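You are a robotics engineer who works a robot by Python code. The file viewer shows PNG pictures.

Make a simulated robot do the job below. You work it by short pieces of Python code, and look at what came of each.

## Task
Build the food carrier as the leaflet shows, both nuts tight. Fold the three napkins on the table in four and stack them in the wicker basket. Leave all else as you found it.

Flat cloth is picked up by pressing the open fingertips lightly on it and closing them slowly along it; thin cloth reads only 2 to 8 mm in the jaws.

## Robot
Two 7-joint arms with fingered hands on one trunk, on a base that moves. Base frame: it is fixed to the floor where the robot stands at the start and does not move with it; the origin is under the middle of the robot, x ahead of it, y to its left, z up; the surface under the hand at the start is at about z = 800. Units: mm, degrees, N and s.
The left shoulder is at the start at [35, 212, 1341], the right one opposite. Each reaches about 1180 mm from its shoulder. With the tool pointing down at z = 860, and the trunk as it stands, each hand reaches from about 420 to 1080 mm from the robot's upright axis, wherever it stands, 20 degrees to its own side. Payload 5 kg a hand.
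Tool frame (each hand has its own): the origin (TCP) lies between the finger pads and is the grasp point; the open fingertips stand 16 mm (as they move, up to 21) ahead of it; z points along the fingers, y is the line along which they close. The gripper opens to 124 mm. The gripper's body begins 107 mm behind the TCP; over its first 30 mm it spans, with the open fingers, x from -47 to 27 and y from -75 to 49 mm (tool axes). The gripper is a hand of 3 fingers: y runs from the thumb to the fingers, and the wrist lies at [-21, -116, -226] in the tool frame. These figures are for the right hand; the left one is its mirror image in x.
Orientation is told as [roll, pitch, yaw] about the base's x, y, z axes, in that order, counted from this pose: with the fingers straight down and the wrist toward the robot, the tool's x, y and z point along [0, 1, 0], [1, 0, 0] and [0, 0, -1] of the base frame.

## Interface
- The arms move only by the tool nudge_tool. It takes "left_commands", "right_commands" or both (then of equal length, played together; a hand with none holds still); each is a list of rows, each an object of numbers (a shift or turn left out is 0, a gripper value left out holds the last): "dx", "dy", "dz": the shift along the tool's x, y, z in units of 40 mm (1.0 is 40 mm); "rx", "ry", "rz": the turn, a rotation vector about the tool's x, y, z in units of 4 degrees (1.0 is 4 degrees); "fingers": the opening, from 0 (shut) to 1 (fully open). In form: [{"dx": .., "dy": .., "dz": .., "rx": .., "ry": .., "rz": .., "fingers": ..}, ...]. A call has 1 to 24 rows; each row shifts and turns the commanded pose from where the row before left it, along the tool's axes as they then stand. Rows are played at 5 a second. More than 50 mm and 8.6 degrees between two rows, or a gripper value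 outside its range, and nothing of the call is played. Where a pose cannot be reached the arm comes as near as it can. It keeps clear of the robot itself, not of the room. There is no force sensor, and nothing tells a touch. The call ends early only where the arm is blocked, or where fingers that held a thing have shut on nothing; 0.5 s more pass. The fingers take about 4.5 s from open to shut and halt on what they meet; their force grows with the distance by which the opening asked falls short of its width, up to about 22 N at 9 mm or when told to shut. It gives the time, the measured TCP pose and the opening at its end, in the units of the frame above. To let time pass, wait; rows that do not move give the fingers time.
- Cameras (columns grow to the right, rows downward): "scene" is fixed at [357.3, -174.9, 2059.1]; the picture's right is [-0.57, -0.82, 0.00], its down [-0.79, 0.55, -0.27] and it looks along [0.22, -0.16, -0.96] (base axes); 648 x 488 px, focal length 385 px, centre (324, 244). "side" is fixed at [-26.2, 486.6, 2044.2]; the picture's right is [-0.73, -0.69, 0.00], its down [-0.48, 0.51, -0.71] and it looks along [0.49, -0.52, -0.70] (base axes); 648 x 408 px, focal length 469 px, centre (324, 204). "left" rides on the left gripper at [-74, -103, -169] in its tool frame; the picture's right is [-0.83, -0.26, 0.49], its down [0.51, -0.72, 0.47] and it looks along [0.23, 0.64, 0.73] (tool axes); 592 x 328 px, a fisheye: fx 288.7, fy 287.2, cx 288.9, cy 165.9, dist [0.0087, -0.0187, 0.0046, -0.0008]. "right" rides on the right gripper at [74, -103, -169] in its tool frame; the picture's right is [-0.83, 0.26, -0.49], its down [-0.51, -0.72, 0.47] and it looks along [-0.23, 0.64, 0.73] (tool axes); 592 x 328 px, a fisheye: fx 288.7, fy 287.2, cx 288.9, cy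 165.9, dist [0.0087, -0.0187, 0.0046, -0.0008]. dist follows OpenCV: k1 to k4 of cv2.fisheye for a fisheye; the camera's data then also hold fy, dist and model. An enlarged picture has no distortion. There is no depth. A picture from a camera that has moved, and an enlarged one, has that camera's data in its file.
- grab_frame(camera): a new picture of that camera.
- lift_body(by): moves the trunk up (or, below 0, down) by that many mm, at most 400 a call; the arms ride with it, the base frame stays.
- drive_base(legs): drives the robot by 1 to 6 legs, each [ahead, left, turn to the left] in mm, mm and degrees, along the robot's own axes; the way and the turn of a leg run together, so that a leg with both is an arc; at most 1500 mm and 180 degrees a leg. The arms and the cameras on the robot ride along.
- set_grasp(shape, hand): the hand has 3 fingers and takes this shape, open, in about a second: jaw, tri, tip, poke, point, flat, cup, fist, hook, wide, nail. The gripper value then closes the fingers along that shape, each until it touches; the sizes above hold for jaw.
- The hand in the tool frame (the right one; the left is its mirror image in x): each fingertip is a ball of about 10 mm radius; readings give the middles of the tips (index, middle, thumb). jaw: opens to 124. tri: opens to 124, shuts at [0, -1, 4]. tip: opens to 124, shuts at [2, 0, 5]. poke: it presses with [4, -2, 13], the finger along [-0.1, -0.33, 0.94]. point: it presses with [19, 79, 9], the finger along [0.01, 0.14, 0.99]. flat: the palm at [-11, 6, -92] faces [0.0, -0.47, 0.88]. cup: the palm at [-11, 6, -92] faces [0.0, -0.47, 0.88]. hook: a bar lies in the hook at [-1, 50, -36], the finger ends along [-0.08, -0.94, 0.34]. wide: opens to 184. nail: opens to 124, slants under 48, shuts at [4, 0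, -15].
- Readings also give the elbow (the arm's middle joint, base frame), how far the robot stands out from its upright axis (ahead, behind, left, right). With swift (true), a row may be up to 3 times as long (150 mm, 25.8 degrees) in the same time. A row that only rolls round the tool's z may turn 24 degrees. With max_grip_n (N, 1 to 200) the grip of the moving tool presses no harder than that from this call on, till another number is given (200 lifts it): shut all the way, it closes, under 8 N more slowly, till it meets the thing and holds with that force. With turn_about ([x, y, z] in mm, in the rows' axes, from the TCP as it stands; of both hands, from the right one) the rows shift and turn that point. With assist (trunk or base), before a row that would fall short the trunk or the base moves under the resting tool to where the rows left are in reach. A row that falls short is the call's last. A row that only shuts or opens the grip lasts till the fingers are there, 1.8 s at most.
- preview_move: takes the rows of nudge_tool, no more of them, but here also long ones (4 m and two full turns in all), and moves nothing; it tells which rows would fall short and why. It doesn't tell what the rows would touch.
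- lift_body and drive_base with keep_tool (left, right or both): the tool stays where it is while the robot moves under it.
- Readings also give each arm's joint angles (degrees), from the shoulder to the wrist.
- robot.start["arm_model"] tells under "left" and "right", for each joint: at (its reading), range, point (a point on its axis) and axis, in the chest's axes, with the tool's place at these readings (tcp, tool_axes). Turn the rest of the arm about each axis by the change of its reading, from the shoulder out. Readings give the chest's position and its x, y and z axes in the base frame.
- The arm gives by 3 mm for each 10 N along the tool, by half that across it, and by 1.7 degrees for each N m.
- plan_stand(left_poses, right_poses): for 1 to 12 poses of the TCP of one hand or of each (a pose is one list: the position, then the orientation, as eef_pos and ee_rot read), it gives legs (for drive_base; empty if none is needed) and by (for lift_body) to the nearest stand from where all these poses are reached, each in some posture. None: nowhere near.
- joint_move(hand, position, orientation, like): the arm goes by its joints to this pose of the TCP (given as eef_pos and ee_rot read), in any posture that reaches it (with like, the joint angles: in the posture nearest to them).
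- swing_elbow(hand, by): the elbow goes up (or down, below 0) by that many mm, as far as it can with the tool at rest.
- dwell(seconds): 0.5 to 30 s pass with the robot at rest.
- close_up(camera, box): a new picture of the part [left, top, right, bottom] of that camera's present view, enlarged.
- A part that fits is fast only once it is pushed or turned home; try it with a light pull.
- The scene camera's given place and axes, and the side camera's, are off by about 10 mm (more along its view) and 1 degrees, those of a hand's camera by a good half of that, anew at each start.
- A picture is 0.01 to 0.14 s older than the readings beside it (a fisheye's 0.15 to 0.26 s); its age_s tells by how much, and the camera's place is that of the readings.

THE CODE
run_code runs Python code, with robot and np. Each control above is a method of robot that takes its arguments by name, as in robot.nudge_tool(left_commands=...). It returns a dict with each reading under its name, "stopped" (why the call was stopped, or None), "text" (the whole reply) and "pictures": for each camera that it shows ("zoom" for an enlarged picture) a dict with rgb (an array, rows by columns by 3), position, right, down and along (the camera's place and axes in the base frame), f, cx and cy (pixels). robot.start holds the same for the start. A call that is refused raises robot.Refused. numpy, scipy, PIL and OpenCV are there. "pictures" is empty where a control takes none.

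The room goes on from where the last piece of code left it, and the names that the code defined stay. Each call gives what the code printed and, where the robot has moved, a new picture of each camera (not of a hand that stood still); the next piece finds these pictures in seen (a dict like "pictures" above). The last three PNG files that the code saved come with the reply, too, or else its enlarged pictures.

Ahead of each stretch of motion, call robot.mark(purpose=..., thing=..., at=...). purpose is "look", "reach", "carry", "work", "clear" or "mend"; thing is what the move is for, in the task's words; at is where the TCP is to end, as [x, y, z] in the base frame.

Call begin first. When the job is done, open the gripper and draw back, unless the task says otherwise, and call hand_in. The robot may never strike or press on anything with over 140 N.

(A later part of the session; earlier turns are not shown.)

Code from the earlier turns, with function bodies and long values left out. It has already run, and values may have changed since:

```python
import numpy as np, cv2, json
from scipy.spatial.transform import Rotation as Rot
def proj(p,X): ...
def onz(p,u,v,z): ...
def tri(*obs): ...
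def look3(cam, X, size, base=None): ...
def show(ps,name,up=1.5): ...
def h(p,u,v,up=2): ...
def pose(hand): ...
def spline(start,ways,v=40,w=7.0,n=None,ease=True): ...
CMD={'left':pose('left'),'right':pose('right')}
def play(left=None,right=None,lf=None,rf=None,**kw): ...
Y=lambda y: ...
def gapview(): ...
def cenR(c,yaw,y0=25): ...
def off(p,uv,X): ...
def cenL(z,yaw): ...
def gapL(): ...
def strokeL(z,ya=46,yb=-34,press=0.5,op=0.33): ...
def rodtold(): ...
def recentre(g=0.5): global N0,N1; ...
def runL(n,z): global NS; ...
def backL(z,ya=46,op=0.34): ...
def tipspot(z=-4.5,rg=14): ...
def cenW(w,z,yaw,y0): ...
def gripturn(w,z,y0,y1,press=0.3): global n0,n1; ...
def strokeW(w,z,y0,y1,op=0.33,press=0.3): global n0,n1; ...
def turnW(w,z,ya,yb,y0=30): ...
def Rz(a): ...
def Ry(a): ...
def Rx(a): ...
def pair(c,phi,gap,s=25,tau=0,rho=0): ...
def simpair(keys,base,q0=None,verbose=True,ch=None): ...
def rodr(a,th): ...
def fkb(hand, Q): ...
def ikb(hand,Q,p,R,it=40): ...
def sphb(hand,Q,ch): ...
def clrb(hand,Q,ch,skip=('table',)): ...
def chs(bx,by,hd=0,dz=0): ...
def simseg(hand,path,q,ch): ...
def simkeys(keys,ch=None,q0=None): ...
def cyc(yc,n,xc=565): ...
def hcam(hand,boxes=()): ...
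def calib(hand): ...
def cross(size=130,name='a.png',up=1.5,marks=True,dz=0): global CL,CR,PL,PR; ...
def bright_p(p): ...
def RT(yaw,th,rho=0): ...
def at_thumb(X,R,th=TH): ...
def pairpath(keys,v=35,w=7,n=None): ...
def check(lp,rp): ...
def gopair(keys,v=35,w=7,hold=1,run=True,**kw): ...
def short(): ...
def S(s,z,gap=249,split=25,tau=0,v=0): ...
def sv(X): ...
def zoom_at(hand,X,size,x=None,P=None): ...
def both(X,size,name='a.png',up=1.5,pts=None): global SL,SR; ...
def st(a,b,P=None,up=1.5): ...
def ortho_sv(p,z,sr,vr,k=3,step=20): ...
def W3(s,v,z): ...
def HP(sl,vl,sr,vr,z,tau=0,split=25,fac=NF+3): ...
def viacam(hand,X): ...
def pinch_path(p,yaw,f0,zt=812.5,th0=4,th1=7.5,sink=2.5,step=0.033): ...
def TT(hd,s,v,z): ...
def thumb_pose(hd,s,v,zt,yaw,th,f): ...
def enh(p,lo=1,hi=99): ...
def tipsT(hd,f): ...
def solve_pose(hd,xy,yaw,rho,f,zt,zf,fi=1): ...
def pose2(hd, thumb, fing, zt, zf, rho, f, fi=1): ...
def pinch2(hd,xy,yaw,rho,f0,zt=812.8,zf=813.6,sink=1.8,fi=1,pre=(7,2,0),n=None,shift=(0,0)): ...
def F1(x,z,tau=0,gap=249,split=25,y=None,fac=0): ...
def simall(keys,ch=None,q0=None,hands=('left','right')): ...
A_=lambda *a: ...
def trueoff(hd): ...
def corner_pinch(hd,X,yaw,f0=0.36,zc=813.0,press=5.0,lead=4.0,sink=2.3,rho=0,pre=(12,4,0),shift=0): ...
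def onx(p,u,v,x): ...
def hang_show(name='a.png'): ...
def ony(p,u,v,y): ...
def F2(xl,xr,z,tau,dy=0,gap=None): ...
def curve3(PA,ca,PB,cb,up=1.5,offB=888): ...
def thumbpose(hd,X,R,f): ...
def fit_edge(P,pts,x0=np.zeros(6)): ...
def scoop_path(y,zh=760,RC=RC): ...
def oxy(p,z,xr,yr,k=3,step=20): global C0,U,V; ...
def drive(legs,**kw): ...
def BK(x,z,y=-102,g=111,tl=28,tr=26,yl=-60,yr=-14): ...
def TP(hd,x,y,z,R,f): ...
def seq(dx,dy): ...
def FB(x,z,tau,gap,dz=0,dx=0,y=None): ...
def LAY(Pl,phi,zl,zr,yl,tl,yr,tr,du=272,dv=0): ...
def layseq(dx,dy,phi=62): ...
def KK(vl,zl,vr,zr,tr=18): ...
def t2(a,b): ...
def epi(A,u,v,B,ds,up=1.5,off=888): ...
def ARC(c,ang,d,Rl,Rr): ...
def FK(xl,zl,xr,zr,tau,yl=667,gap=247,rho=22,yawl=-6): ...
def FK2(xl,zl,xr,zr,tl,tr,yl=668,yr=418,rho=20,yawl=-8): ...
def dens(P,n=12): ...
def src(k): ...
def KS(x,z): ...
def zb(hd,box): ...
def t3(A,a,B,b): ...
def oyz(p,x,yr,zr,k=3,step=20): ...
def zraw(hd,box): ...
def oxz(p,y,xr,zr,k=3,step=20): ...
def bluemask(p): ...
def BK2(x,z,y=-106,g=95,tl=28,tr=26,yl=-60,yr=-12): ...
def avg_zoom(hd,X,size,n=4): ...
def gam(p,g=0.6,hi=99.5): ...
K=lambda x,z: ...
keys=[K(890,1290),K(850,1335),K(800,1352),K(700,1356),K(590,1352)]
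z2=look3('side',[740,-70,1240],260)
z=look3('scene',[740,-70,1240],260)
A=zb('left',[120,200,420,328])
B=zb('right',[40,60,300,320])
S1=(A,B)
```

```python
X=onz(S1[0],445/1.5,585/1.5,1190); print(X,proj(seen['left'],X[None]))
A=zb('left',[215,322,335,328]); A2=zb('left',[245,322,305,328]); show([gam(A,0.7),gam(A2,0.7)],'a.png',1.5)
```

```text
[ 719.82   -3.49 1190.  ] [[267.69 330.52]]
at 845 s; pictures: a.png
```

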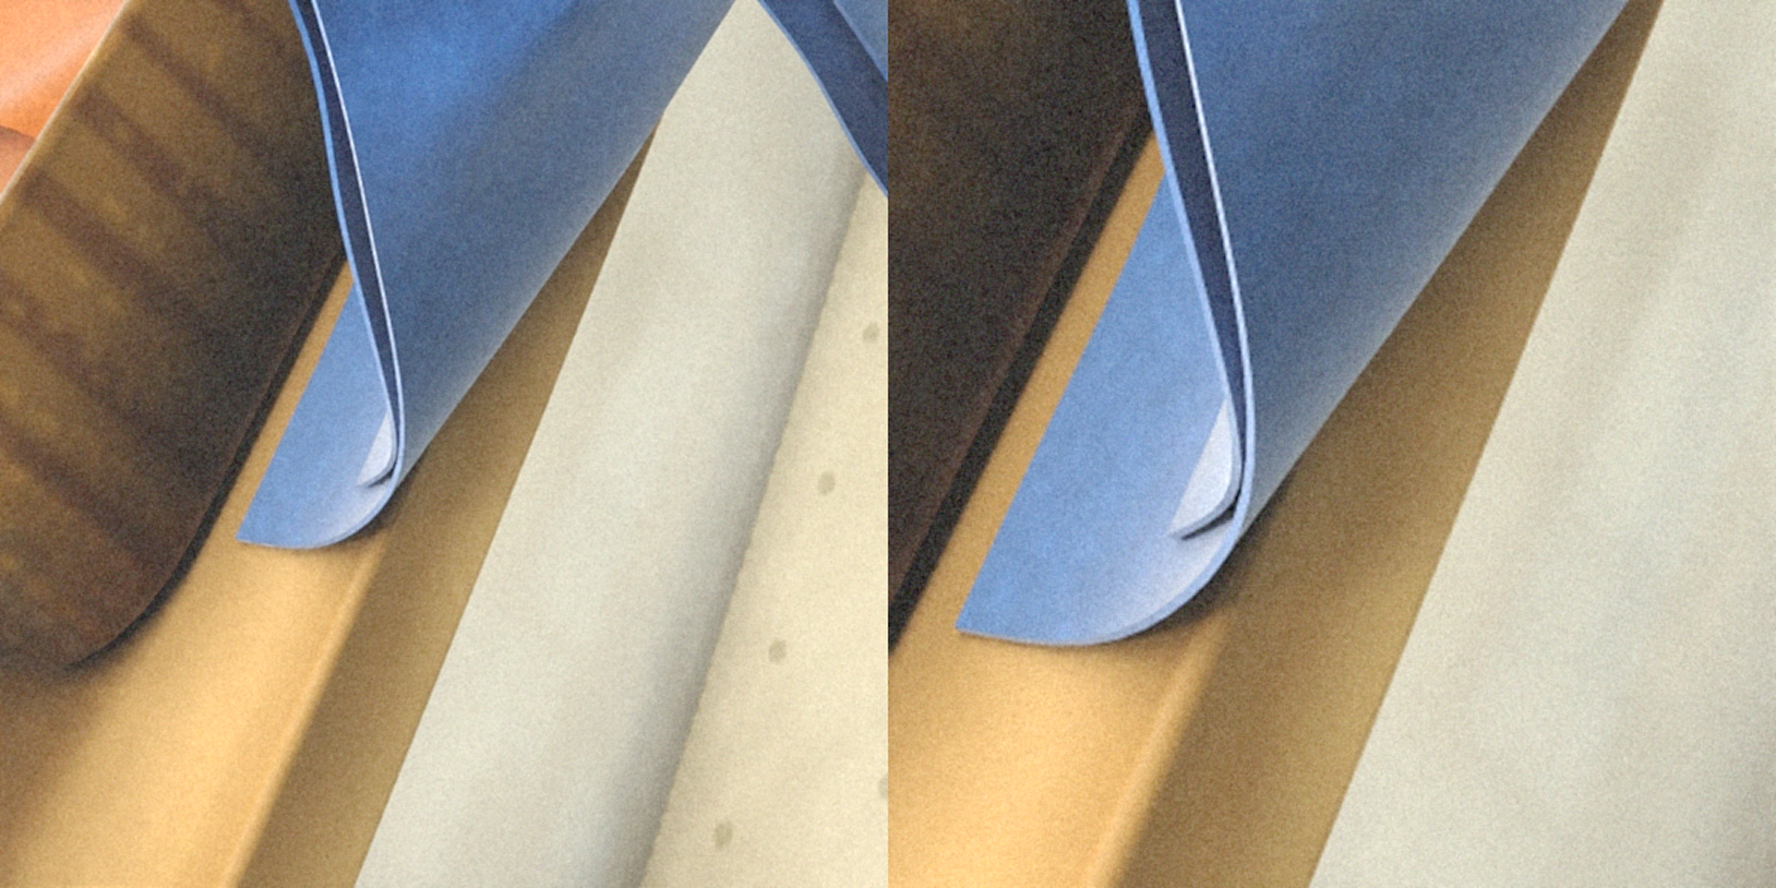

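```python
m1=((A_(640,-58,1325),RT(-66,33)),(A_(640,-149,1308),RT(-12,19,4)))
m2=((A_(620,-58,1345),RT(-78,46)),(A_(622,-131,1283),RT(-10,4,16)))
m3=(None,(m2[1][0]-m2[1][1][:,2]*45,m2[1][1]))
simall([('m1',m1),('m2',m2),('m3',m3)])
lp,rp=pairpath([m1,m2],v=14,w=4); print(len(lp),check(lp,rp),[round(np.linalg.norm(a[0]-b[0])) for a,b in zip(lp,rp)])
```

```text
l m1      err   0 clr  115 upshelf @1/2 mg  31 j4 q [123, 49, -98, 113, 107, -21, -5] E [346, 534, 1439]
l m2      err   0 clr  117 upshelf @0/4 mg  31 j4 q [100, 50, -73, 111, 132, -26, -40] E [350, 543, 1319]
r m1      err   0 clr  149 upshelf @1/2 mg  16 j4 q [133, 49, -101, 127, 54, -82, 93] E [305, -565, 1492]
r m2      err   0 clr  130 wallR   @3/4 mg  17 j4 q [129, 53, -98, 124, 68, -71, 90] E [289, -589, 1462]
r m3      err   0 clr  125 wallR   @1/2 mg  20 j4 q [132, 54, -96, 123, 73, -73, 87] E [276, -594, 1476]
L err   0 clr  116 upshelf @4/10 mg  31 j4 q [99, 50, -73, 111, 132, -26, -40] E [351, 542, 1317]
R err   0 clr  130 wallR   @9/10 mg  16 j4 q [129, 53, -98, 124, 68, -71, 90] E [289, -589, 1462]
10 True [92, 92, 92, 92, 93, 93, 92, 92, 94, 96]
at 845 s; pictures: scene, side
```

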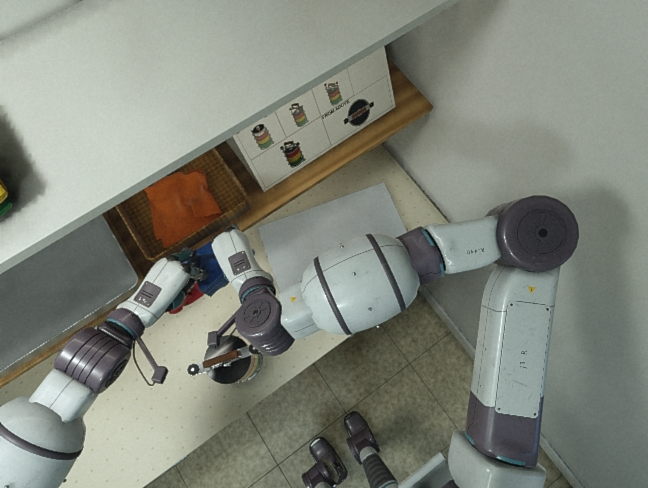

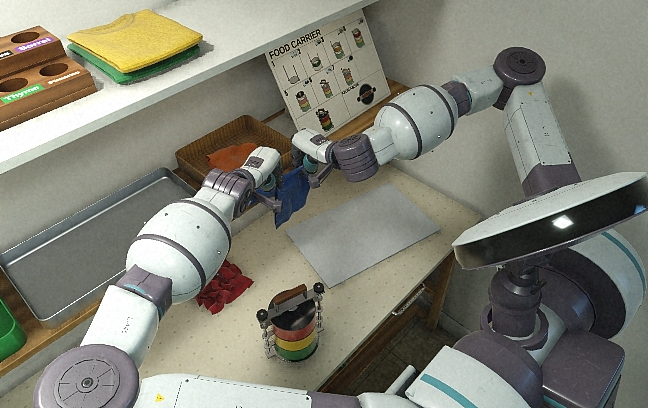

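```python
m2=((A_(620,-58,1345),RT(-78,46)),(A_(622,-129,1285),RT(-10,4,16)))
robot.mark(purpose='mend',thing='blue napkin: even out the corners',at=[622,-129,1285])
gopair([m1,m2],v=14,w=4,hold=1)
r1=(m2[1][0]-m2[1][1][:,2]*30,m2[1][1])
r=play(right=[m2[1]]*7+spline(m2[1],[r1],n=4)+[r1]*6,rf=0.66); short()
A=zb('left',[170,318,430,328]); B=zb('right',[60,200,340,328]); show([gam(A,0.7),gam(B,0.7)],'a.png',1.5); S1=(A,B)
z2=look3('side',[620,-60,1260],330); z=look3('scene',[620,-60,1260],300); show([bright_p(z),bright_p(z2)],'b.png',1.3)
```

```text
rows 10
L err   0 clr  116 upshelf @4/10 mg  31 j4 q [99, 50, -73, 111, 132, -26, -40] E [351, 542, 1317]
R err   0 clr  132 wallR   @9/10 mg  16 j4 q [129, 53, -98, 124, 69, -71, 90] E [290, -588, 1463]
l [619.5, -56.5, 1345.6] [0.3, -46.2, -78.3] w 0.0 E [ 350.  543. 1315.] tips [[-11.8, -2.8, 3.7], [15.9, 8.8, 7.5], [7.2, -8.9, 3.0]] | cmd [ 620.  -58. 1345.]
r [621.8, -128.5, 1285.7] [15.7, -4.0, -10.2] w 0.0 E [ 292. -587. 1462.] tips [[7.8, 1.5, 4.8], [-15.8, 4.6, 5.6], [-1.1, -16.4, 4.7]] | cmd [ 622. -129. 1285.]
t 847.9
l [619.9, -56.7, 1345.3] [0.2, -46.2, -78.2] w 0.0 E [ 350.  543. 1315.] tips [[-11.8, -2.8, 3.7], [15.9, 8.8, 7.5], [7.2, -8.9, 3.0]] | cmd [ 620.  -58. 1345.]
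r [618.4, -135.8, 1313.1] [15.7, -3.9, -10.2] w 79.9 E [ 283. -590. 1473.] tips [[8.8, 50.9, 5.1], [-15.9, 51.2, 5.4], [0.2, -51.6, 4.1]] | cmd [ 618.6 -136.8 1313.8]
t 852.7
at 853 s; pictures: scene, right, left, side, a.png, b.png
```

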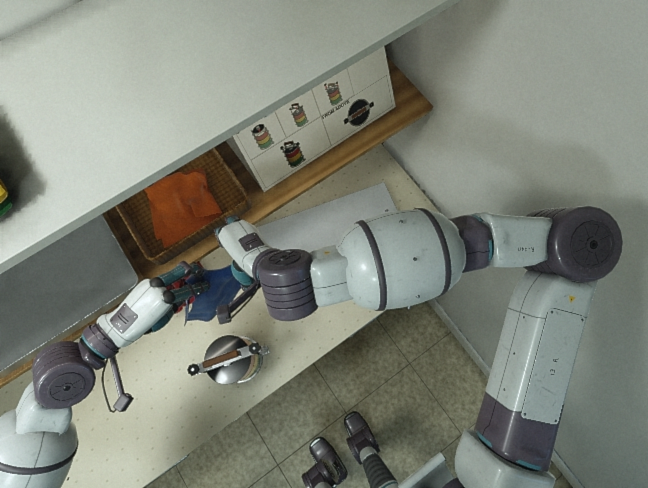

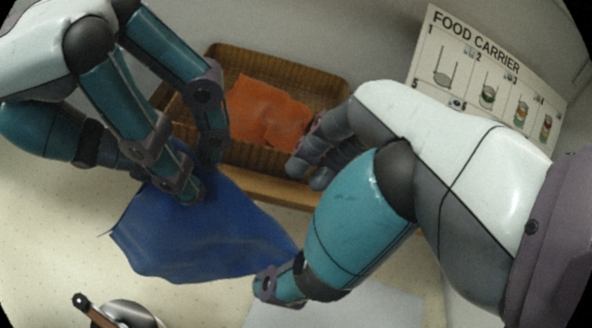

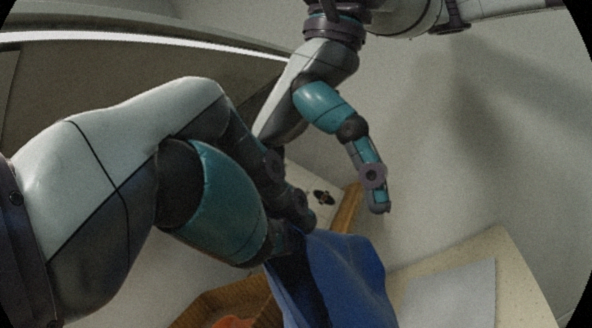

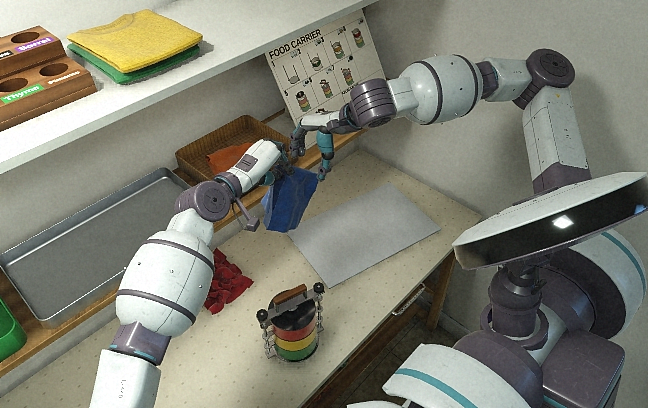

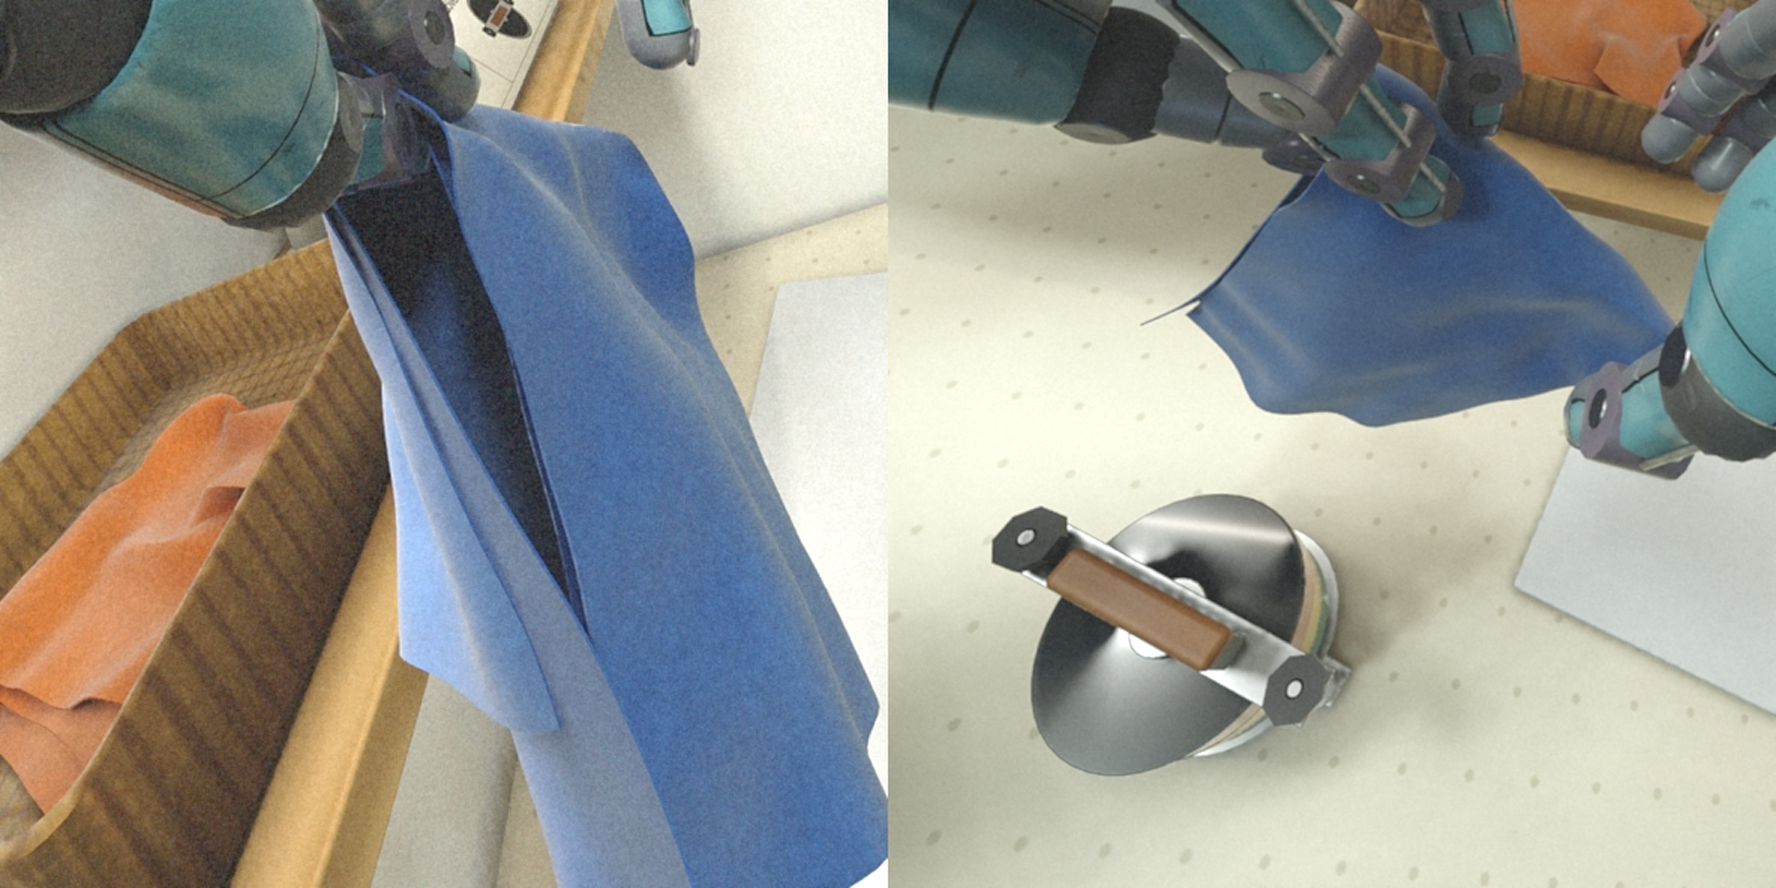

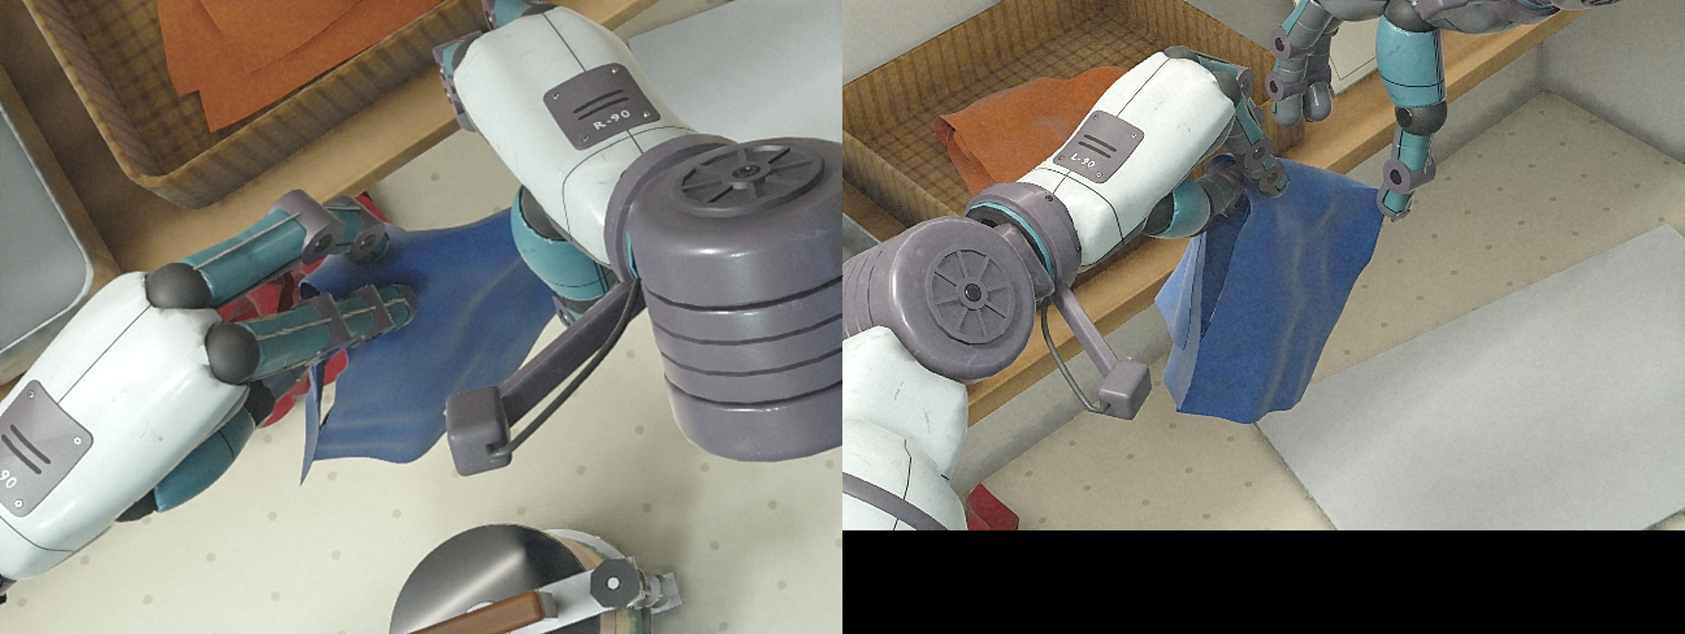

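```python
Aw=zb('left',[130,322,530,328]); zs=look3('side',[610,-30,1230],200); zc_=look3('scene',[600,-30,1230],170)
show([gam(Aw,0.7),gam(zs,0.7)],'a.png',1.5); show([gam(zc_,0.7)],'b.png',1.3); print(Aw['rgb'].shape,zs['rgb'].shape)
```

```text
(592, 592, 3) (408, 648, 3)
at 853 s; pictures: a.png, b.png
```

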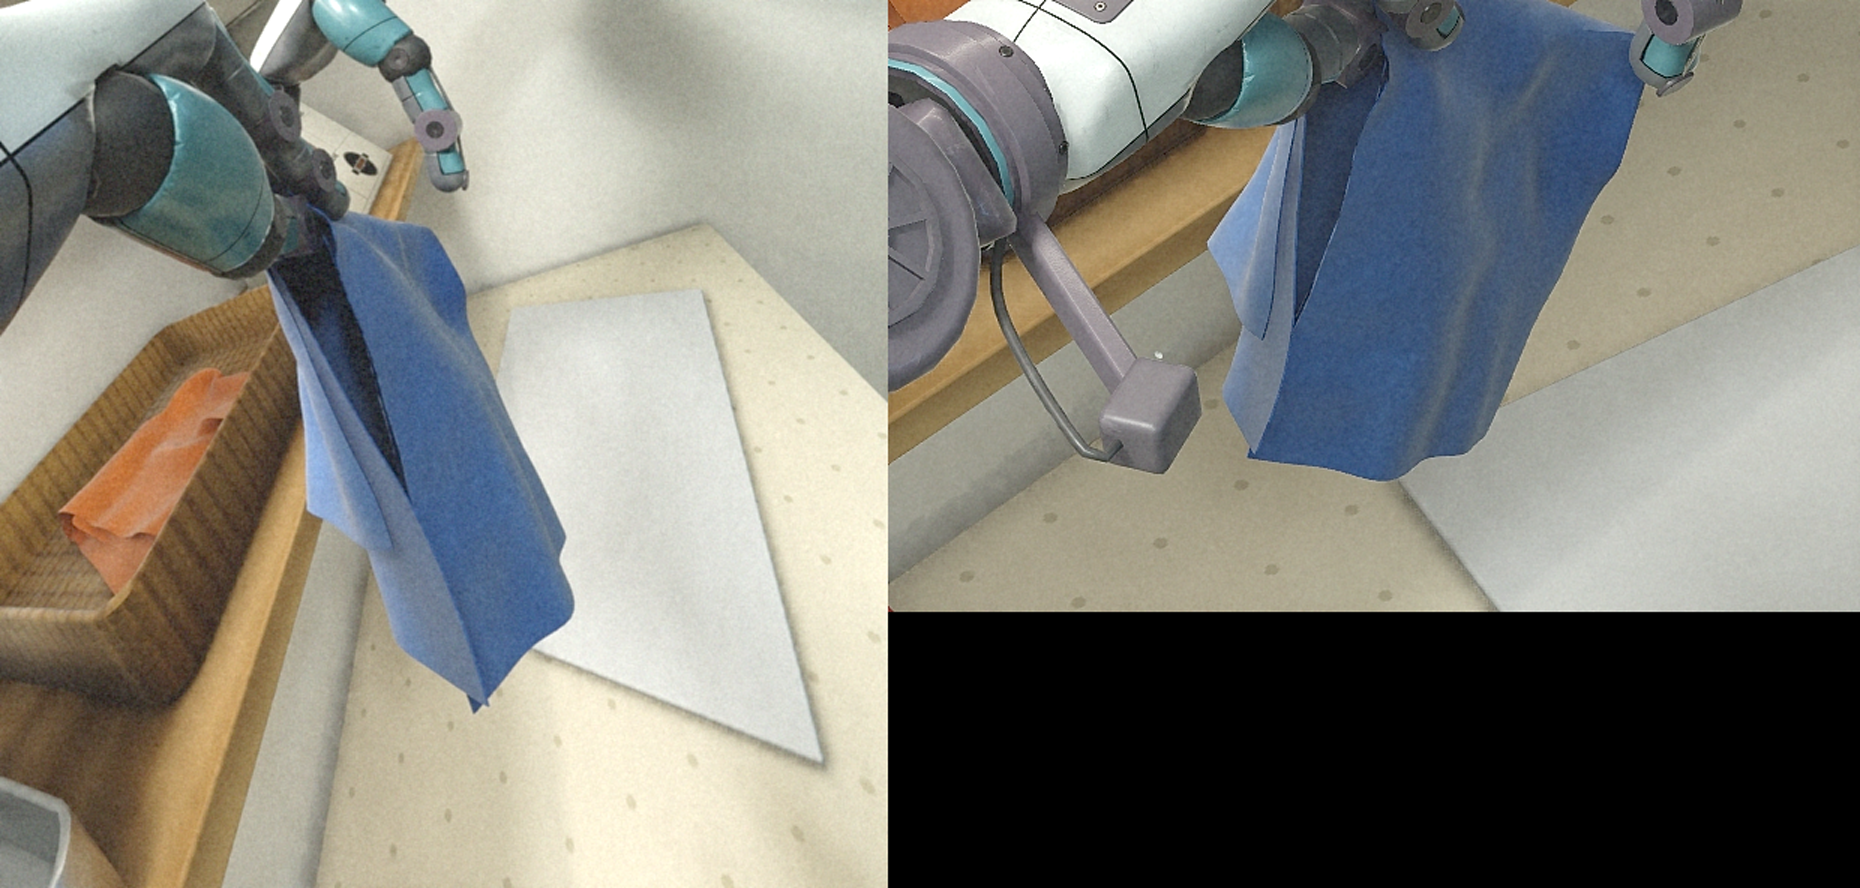

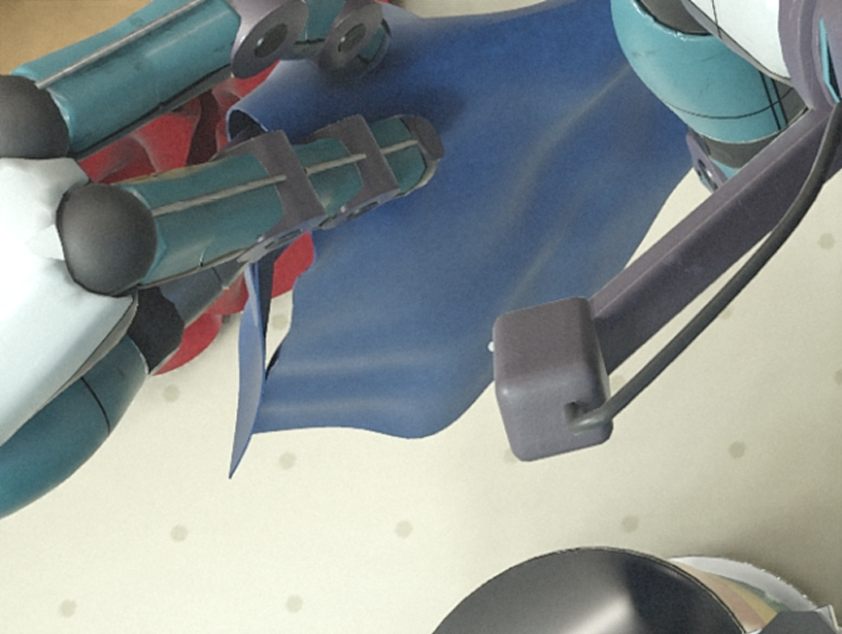

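```python
def T(*o):
    X,e=tri(*o); print(X.round(1),e,'d from grip %.0f'%np.linalg.norm(X-gp)); return X
gp=pose('left')[0]+A_(0,-3,-6)
a=T(h(Aw,392,553,1.5),h(zs,1263-888,340,1.5))
b=T(h(Aw,490,706,1.5),h(zs,1258-888,456,1.5),h(zc_,231,478,1.3))
c=T(h(Aw,474,712,1.5),h(zs,1249-888,457,1.5),h(zc_,252,432,1.3))
d=T(h(Aw,308,512,1.5),h(zs,1208-888,243,1.5))
e=T(h(Aw,400,645,1.5),h(zs,1224-888,397,1.5))
f=T(h(Aw,565,545,1.5),h(zs,1472-888,452,1.5))
g_=T(h(Aw,430,227,1.5),h(zs,1632-888,33,1.5))
print(np.linalg.norm(a-b))
```

```text
[ 611.9   14.5 1242.4] [2.8, 2.8] d from grip 122
[ 593.4   35.2 1218.8] [4.5, 2.6, 2.0] d from grip 156
[ 606.2   28.8 1203. ] [4.2, 3.2, 1.1] d from grip 163
[ 695.2  -31.5 1200.7] [1.7, 1.7] d from grip 160
[ 570.8   63.  1287.3] [0.2, 0.2] d from grip 142
[ 581.8  -41.6 1166.4] [3.6, 3.6] d from grip 178
[ 600.7 -148.  1271.8] [6.6, 6.6] d from grip 113
36.427794952103355
at 853 s; pictures: none, as the robot has not moved
```

```python
sd=A_(-0.1,-0.78,-0.62); sd/=np.linalg.norm(sd)
def rollabout(R,ax,deg): return Rot.from_rotvec(np.radians(deg)*np.array(ax)/np.linalg.norm(ax)).as_matrix()@R
for dg in(20,-20): print(dg,(rollabout(np.eye(3),sd,dg)@[1,0,0]).round(2))
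RL2=rollabout(RT(-78,46),sd,20)
for th in(-15,-25):
    RG2=RT(-8,th,14); g=(A_(590,-128,1262),RG2)
    simall([('hov',((A_(600,-58,1325),RL2),(g[0]-RG2[:,2]*45,RG2))),('g',(None,g))])
```

```text
20 [ 0.94 -0.21  0.27]
-20 [ 0.94  0.22 -0.26]
l hov     err   0 clr  138 upshelf @0/4 mg  25 j5 q [86, 47, -59, 109, 139, -38, -67] E [354, 524, 1242]
r hov     err   0 clr   88 upshelf @3/4 mg  22 j4 q [130, 51, -95, 114, 93, -78, 77] E [298, -577, 1477]
r g       err   0 clr  101 upshelf @0/2 mg  26 j4 q [128, 51, -97, 117, 89, -76, 81] E [303, -577, 1464]
l hov     err   0 clr  138 upshelf @0/4 mg  25 j5 q [86, 47, -59, 109, 139, -38, -67] E [354, 524, 1242]
r hov     err   0 clr   42 upshelf @5/6 mg  22 j4 q [129, 49, -95, 106, 102, -82, 72] E [316, -562, 1475]
r g       err   0 clr   60 upshelf @0/2 mg  33 j4 q [127, 49, -97, 111, 99, -79, 76] E [317, -565, 1462]
at 853 s; pictures: none, as the robot has not moved
```

```python
RG2=RT(-8,-22,14); g=(A_(578,-128,1252),RG2); hov=(g[0]-RG2[:,2]*42,RG2)
kl=(A_(595,-58,1318),RL2)
robot.mark(purpose='mend',thing='blue napkin: even out the corners',at=[578,-128,1252])
gopair([(kl,hov)],v=10,w=4,hold=6)
A=zb('left',[150,150,480,328]); B=zb('right',[120,140,400,328]); show([gam(A,0.7),gam(B,0.7)],'a.png',1.5); S1=(A,B)
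zs=look3('side',[585,-80,1240],260); zc_=look3('scene',[585,-100,1250],220); show([bright_p(zc_),bright_p(zs)],'b.png',1.3)
```

```text
rows 8
L err   0 clr  135 upshelf @0/8 mg  25 j5 q [85, 47, -59, 110, 138, -38, -67] E [351, 527, 1239]
R err   0 clr   73 upshelf @7/8 mg  21 j4 q [129, 50, -95, 111, 98, -80, 75] E [306, -573, 1471]
l [594.5, -57.1, 1318.1] [22.7, -47.1, -107.2] w 0.0 E [ 351.  526. 1236.] tips [[-11.8, -2.8, 3.7], [15.9, 8.8, 7.5], [7.2, -8.9, 3.0]] | cmd [ 595.  -58. 1318.]
r [591.5, -139.2, 1289.7] [13.9, 21.9, -8.2] w 79.9 E [ 307. -572. 1470.] tips [[8.8, 50.9, 5.1], [-15.9, 51.2, 5.4], [0.2, -51.6, 4.1]] | cmd [ 591.7 -140.2 1289.8]
t 855.6
at 856 s; pictures: scene, right, left, side, a.png, b.png
```

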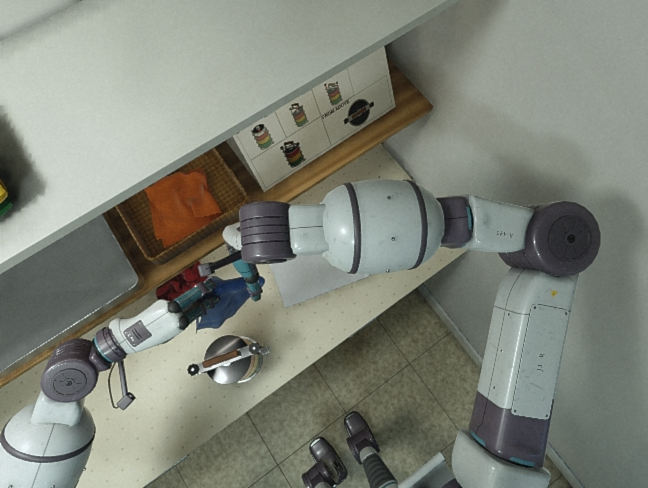

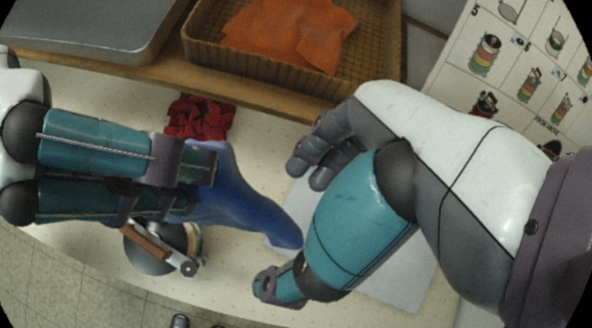

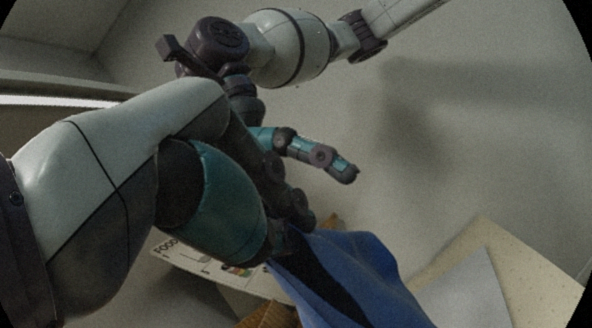

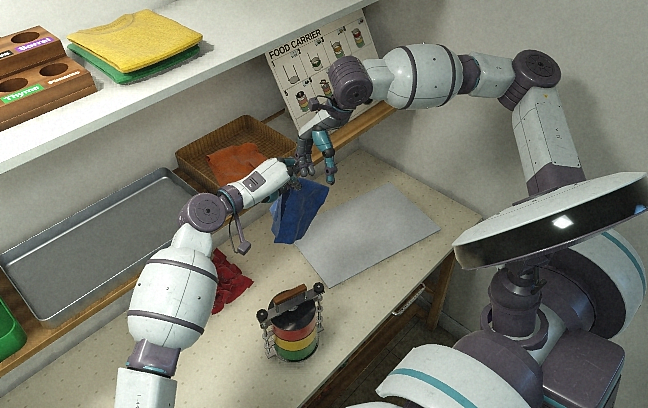

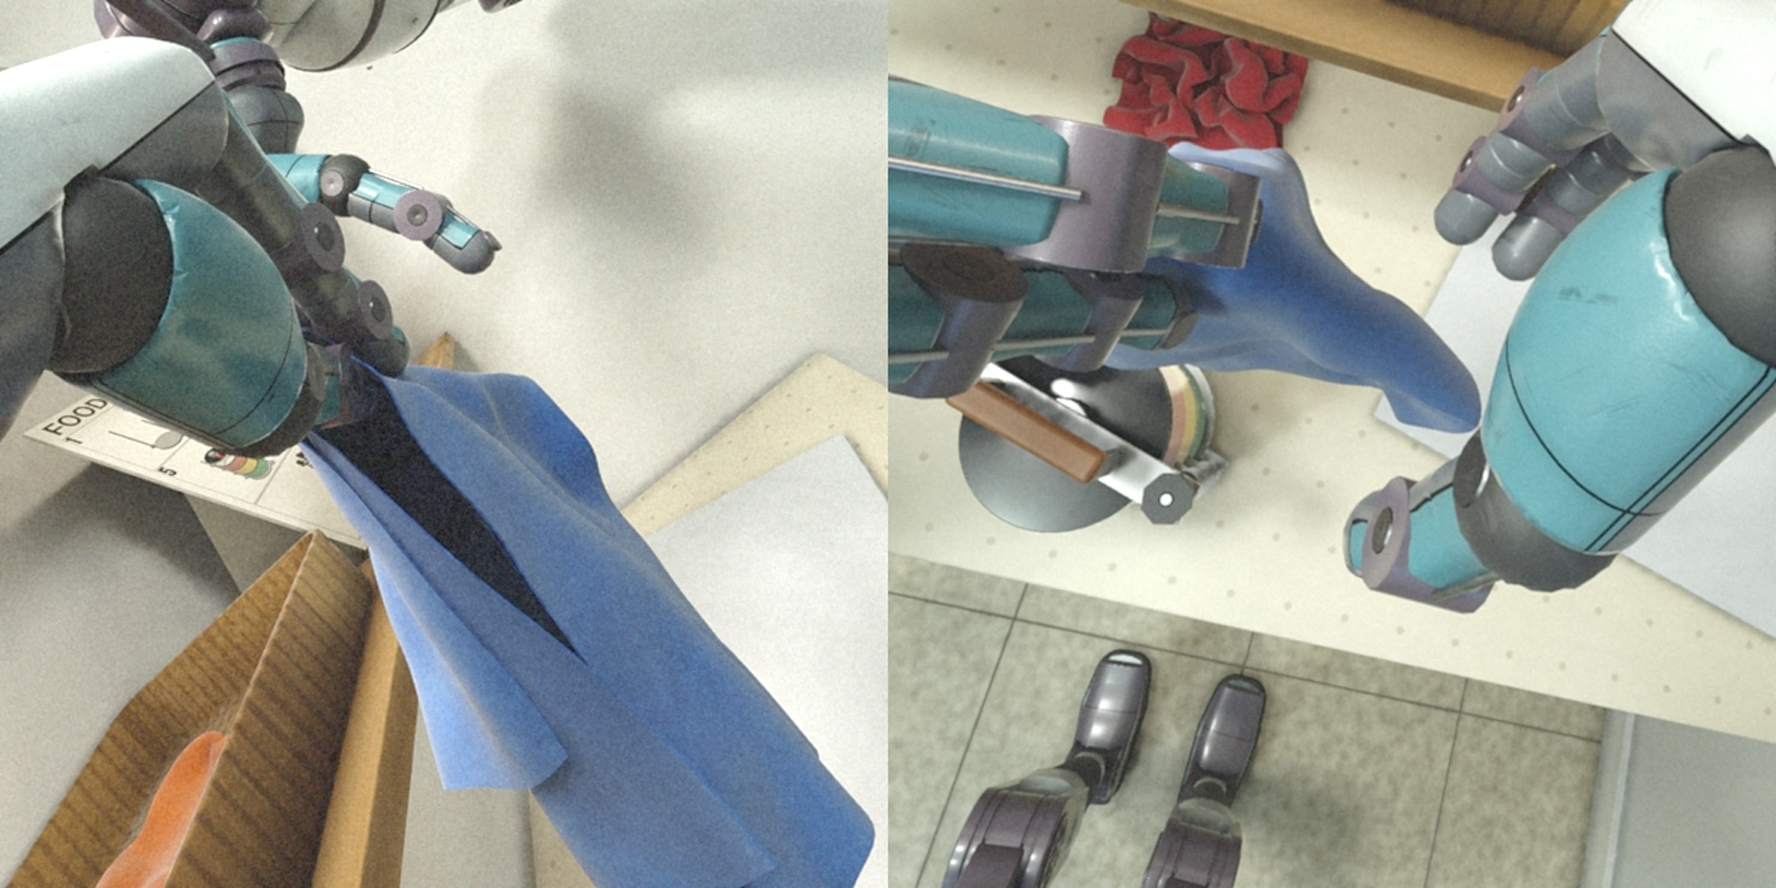

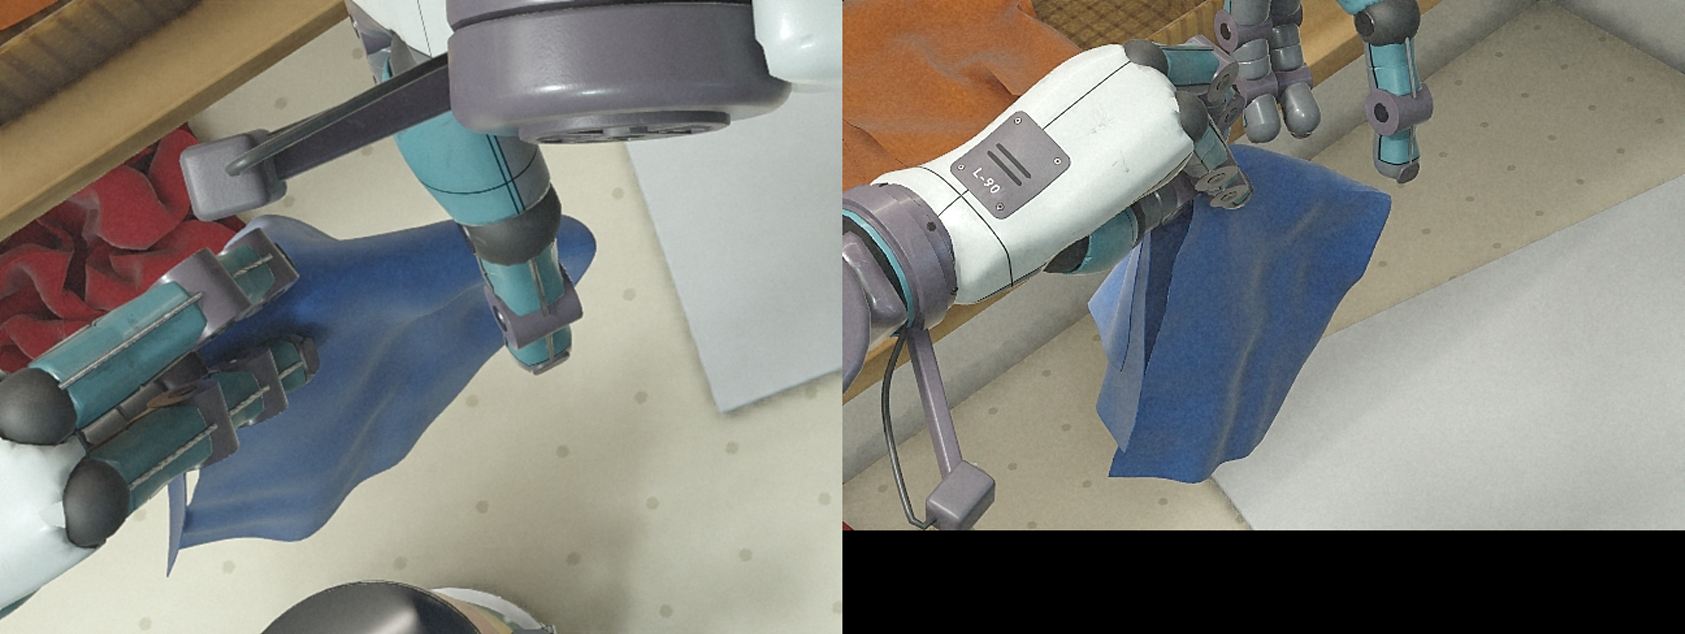

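```python
gp=pose('left')[0]+A_(0,-3,-6)
T(h(S1[0],527,378,1.5),h(S1[1],1478-888,412,1.5))
T(h(zs,1391-842,200,1.3),h(zc_,594,240,1.3))
T(h(S1[0],527,378,1.5),h(S1[1],1478-888,412,1.5),h(zs,1391-842,200,1.3),h(zc_,594,240,1.3))
T(h(S1[0],592,445,1.5),h(S1[1],1398-888,420,1.5),h(zs,1372-842,258,1.3))
xs,ys,zs_=np.arange(540,640,2.),np.arange(-190,-60,2.),np.arange(1190,1320,2.)
G=np.stack(np.meshgrid(xs,ys,zs_,indexing='ij'),-1).reshape(-1,3); ok=np.ones(len(G),bool)
for p in(S1[0],S1[1]):
    m=bluemask(p); uv=np.round(proj(p,G)).astype(int); ins=(uv[:,0]>=0)&(uv[:,0]<m.shape[1])&(uv[:,1]>=0)&(uv[:,1]<m.shape[0]); v=np.zeros(len(G),bool); v[ins]=m[uv[ins,1],uv[ins,0]]; ok&=v
H=G[ok]
for y in range(-100,-176,-8):
    s=H[np.abs(H[:,1]-y)<1.1]
    if len(s): t=s[s[:,2]>=s[:,2].max()-2]; s2=s[np.abs(s[:,2]-(s[:,2].max()-20))<1.1]; print(y,'top',t.mean(0).round(),'20 lower x',(s2[:,0].min(),s2[:,0].max()) if len(s2) else None)
```

```text
[ 575.3 -165.1 1232.9] [6.6, 6.6] d from grip 133
[ 577.5 -163.5 1232.3] [0.4, 0.4] d from grip 132
[ 576.  -163.8 1233.5] [7.6, 5.7, 1.0, 1.5] d from grip 131
[ 570.8 -142.5 1201.9] [6.7, 3.5, 6.0] d from grip 140
-100 top [ 601. -100. 1307.] 20 lower x (np.float64(588.0), np.float64(602.0))
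-108 top [ 602. -108. 1301.] 20 lower x (np.float64(586.0), np.float64(606.0))
-116 top [ 599. -116. 1287.] 20 lower x (np.float64(580.0), np.float64(606.0))
-124 top [ 598. -124. 1285.] 20 lower x (np.float64(582.0), np.float64(604.0))
-132 top [ 596. -132. 1279.] 20 lower x (np.float64(582.0), np.float64(602.0))
-140 top [ 593. -140. 1271.] 20 lower x (np.float64(574.0), np.float64(598.0))
-148 top [ 590. -148. 1263.] 20 lower x (np.float64(574.0), np.float64(594.0))
-156 top [ 584. -156. 1251.] 20 lower x (np.float64(574.0), np.float64(590.0))
-164 top [ 580. -164. 1233.] 20 lower x (np.float64(576.0), np.float64(590.0))
-172 top [ 582. -172. 1195.] 20 lower x None
at 856 s; pictures: none, as the robot has not moved
```

```python
RG3=RT(-14,-40,12); tz=RG3[:,2]
g=(A_(583,-141,1238)+A_(4,0,7)-tz*4.5,RG3); hv=(g[0]-tz*30,RG3)
simall([('hv',(None,hv)),('g',(None,g))],hands=('right',))
rp=spline(CMD['right'],[hv,g],v=9,w=4); n=len(rp)
robot.mark(purpose='mend',thing='blue napkin: even out the corners',at=[float(v) for v in g[0].round()])
if check(None,rp):
    r=play(right=rp+[g]*2,rf=0.5); short(); print(r['stopped'])
    A=zoom_at('left',g[0],150); B=zoom_at('right',g[0],130); show([gam(A,0.7),gam(B,0.7)],'a.png',1.5)
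    zs=look3('side',g[0],160); show([bright_p(zs)],'b.png',1.3)
```

```text
r hv      err   0 clr   28 upshelf @3/4 mg  26 j6 q [125, 47, -96, 99, 111, -88, 73] E [335, -550, 1457]
r g       err   0 clr   56 upshelf @0/1 mg  29 j6 q [124, 47, -97, 102, 110, -86, 75] E [333, -554, 1450]
R err   0 clr   28 upshelf @4/10 mg  27 j6 q [124, 47, -97, 102, 110, -86, 75] E [333, -555, 1450]
l [594.4, -57.2, 1318.2] [22.7, -47.1, -107.2] w 0.0 E [ 350.  526. 1237.] tips [[-11.8, -2.8, 3.7], [15.9, 8.8, 7.5], [7.2, -8.9, 3.0]] | cmd [ 595.  -58. 1318.]
r [589.9, -141.9, 1248.4] [12.1, 39.7, -14.0] w 61.5 E [ 333. -554. 1449.] tips [[9.2, 39.8, 5.2], [-16.0, 40.8, 5.1], [0.6, -42.0, 3.3]] | cmd [ 589.5 -142.6 1248.4]
t 858.6
None
at 859 s; pictures: scene, right, side, a.png, b.png
```

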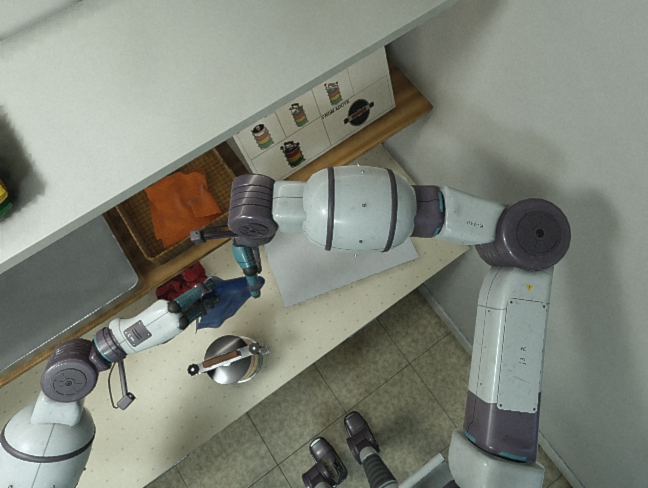

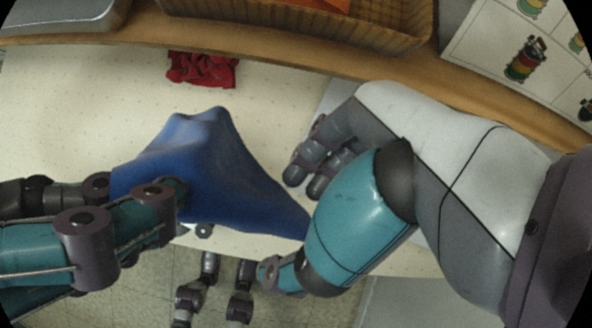

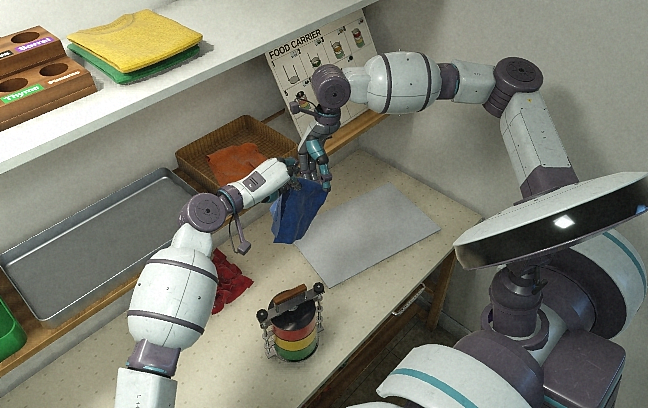

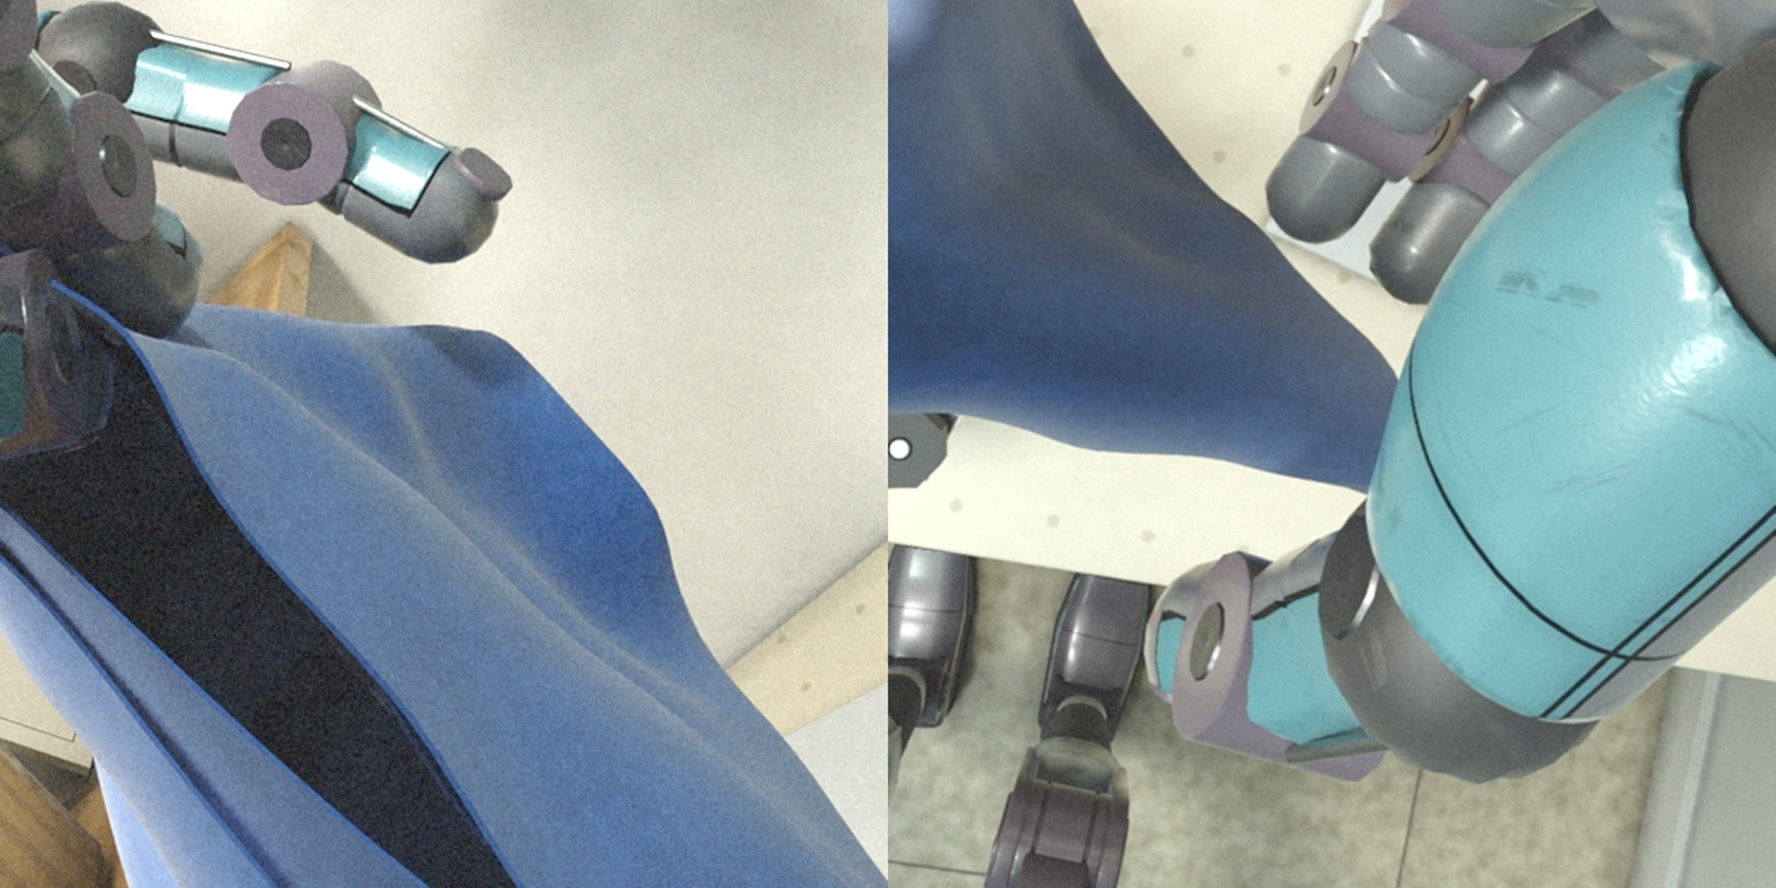

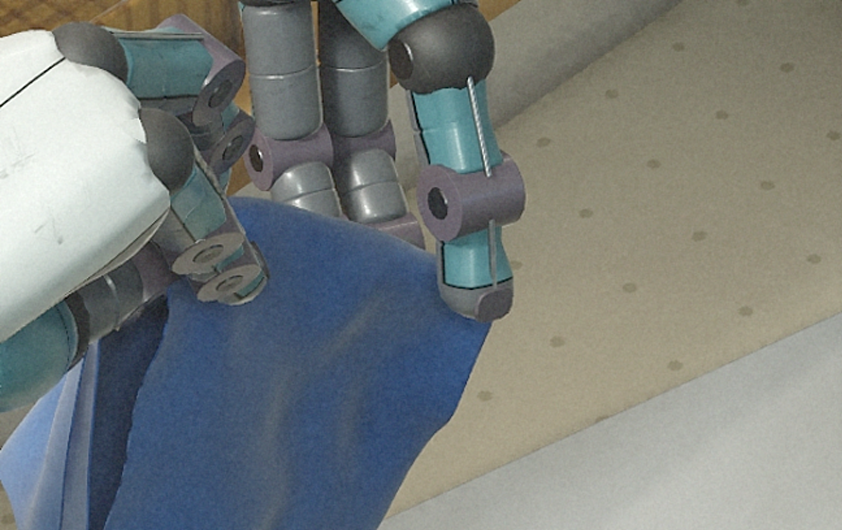

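```python
g2=(g[0]+tz*4+[0,0,-1],RG3)
r=play(right=[g2]*8,rf=[None,0.0]); short(); print(r['stopped'])
A=zoom_at('left',g[0],150); B=zoom_at('right',g[0],130); show([gam(A,0.7),gam(B,0.7)],'a.png',1.5)
```

```text
l [594.5, -57.1, 1318.2] [22.7, -47.1, -107.2] w 0.0 E [ 350.  526. 1237.] tips [[-11.8, -2.8, 3.7], [15.9, 8.8, 7.5], [7.2, -8.9, 3.0]] | cmd [ 595.  -58. 1318.]
r [587.7, -140.4, 1244.4] [12.1, 39.6, -14.0] w 0.0 E [ 332. -555. 1452.] tips [[8.4, 0.7, 3.6], [-16.2, 6.0, 6.3], [-2.0, -16.9, 5.1]] | cmd [ 587.3 -141.2 1244.4]
t 862.9
None
at 863 s; pictures: scene, right, side, a.png
```

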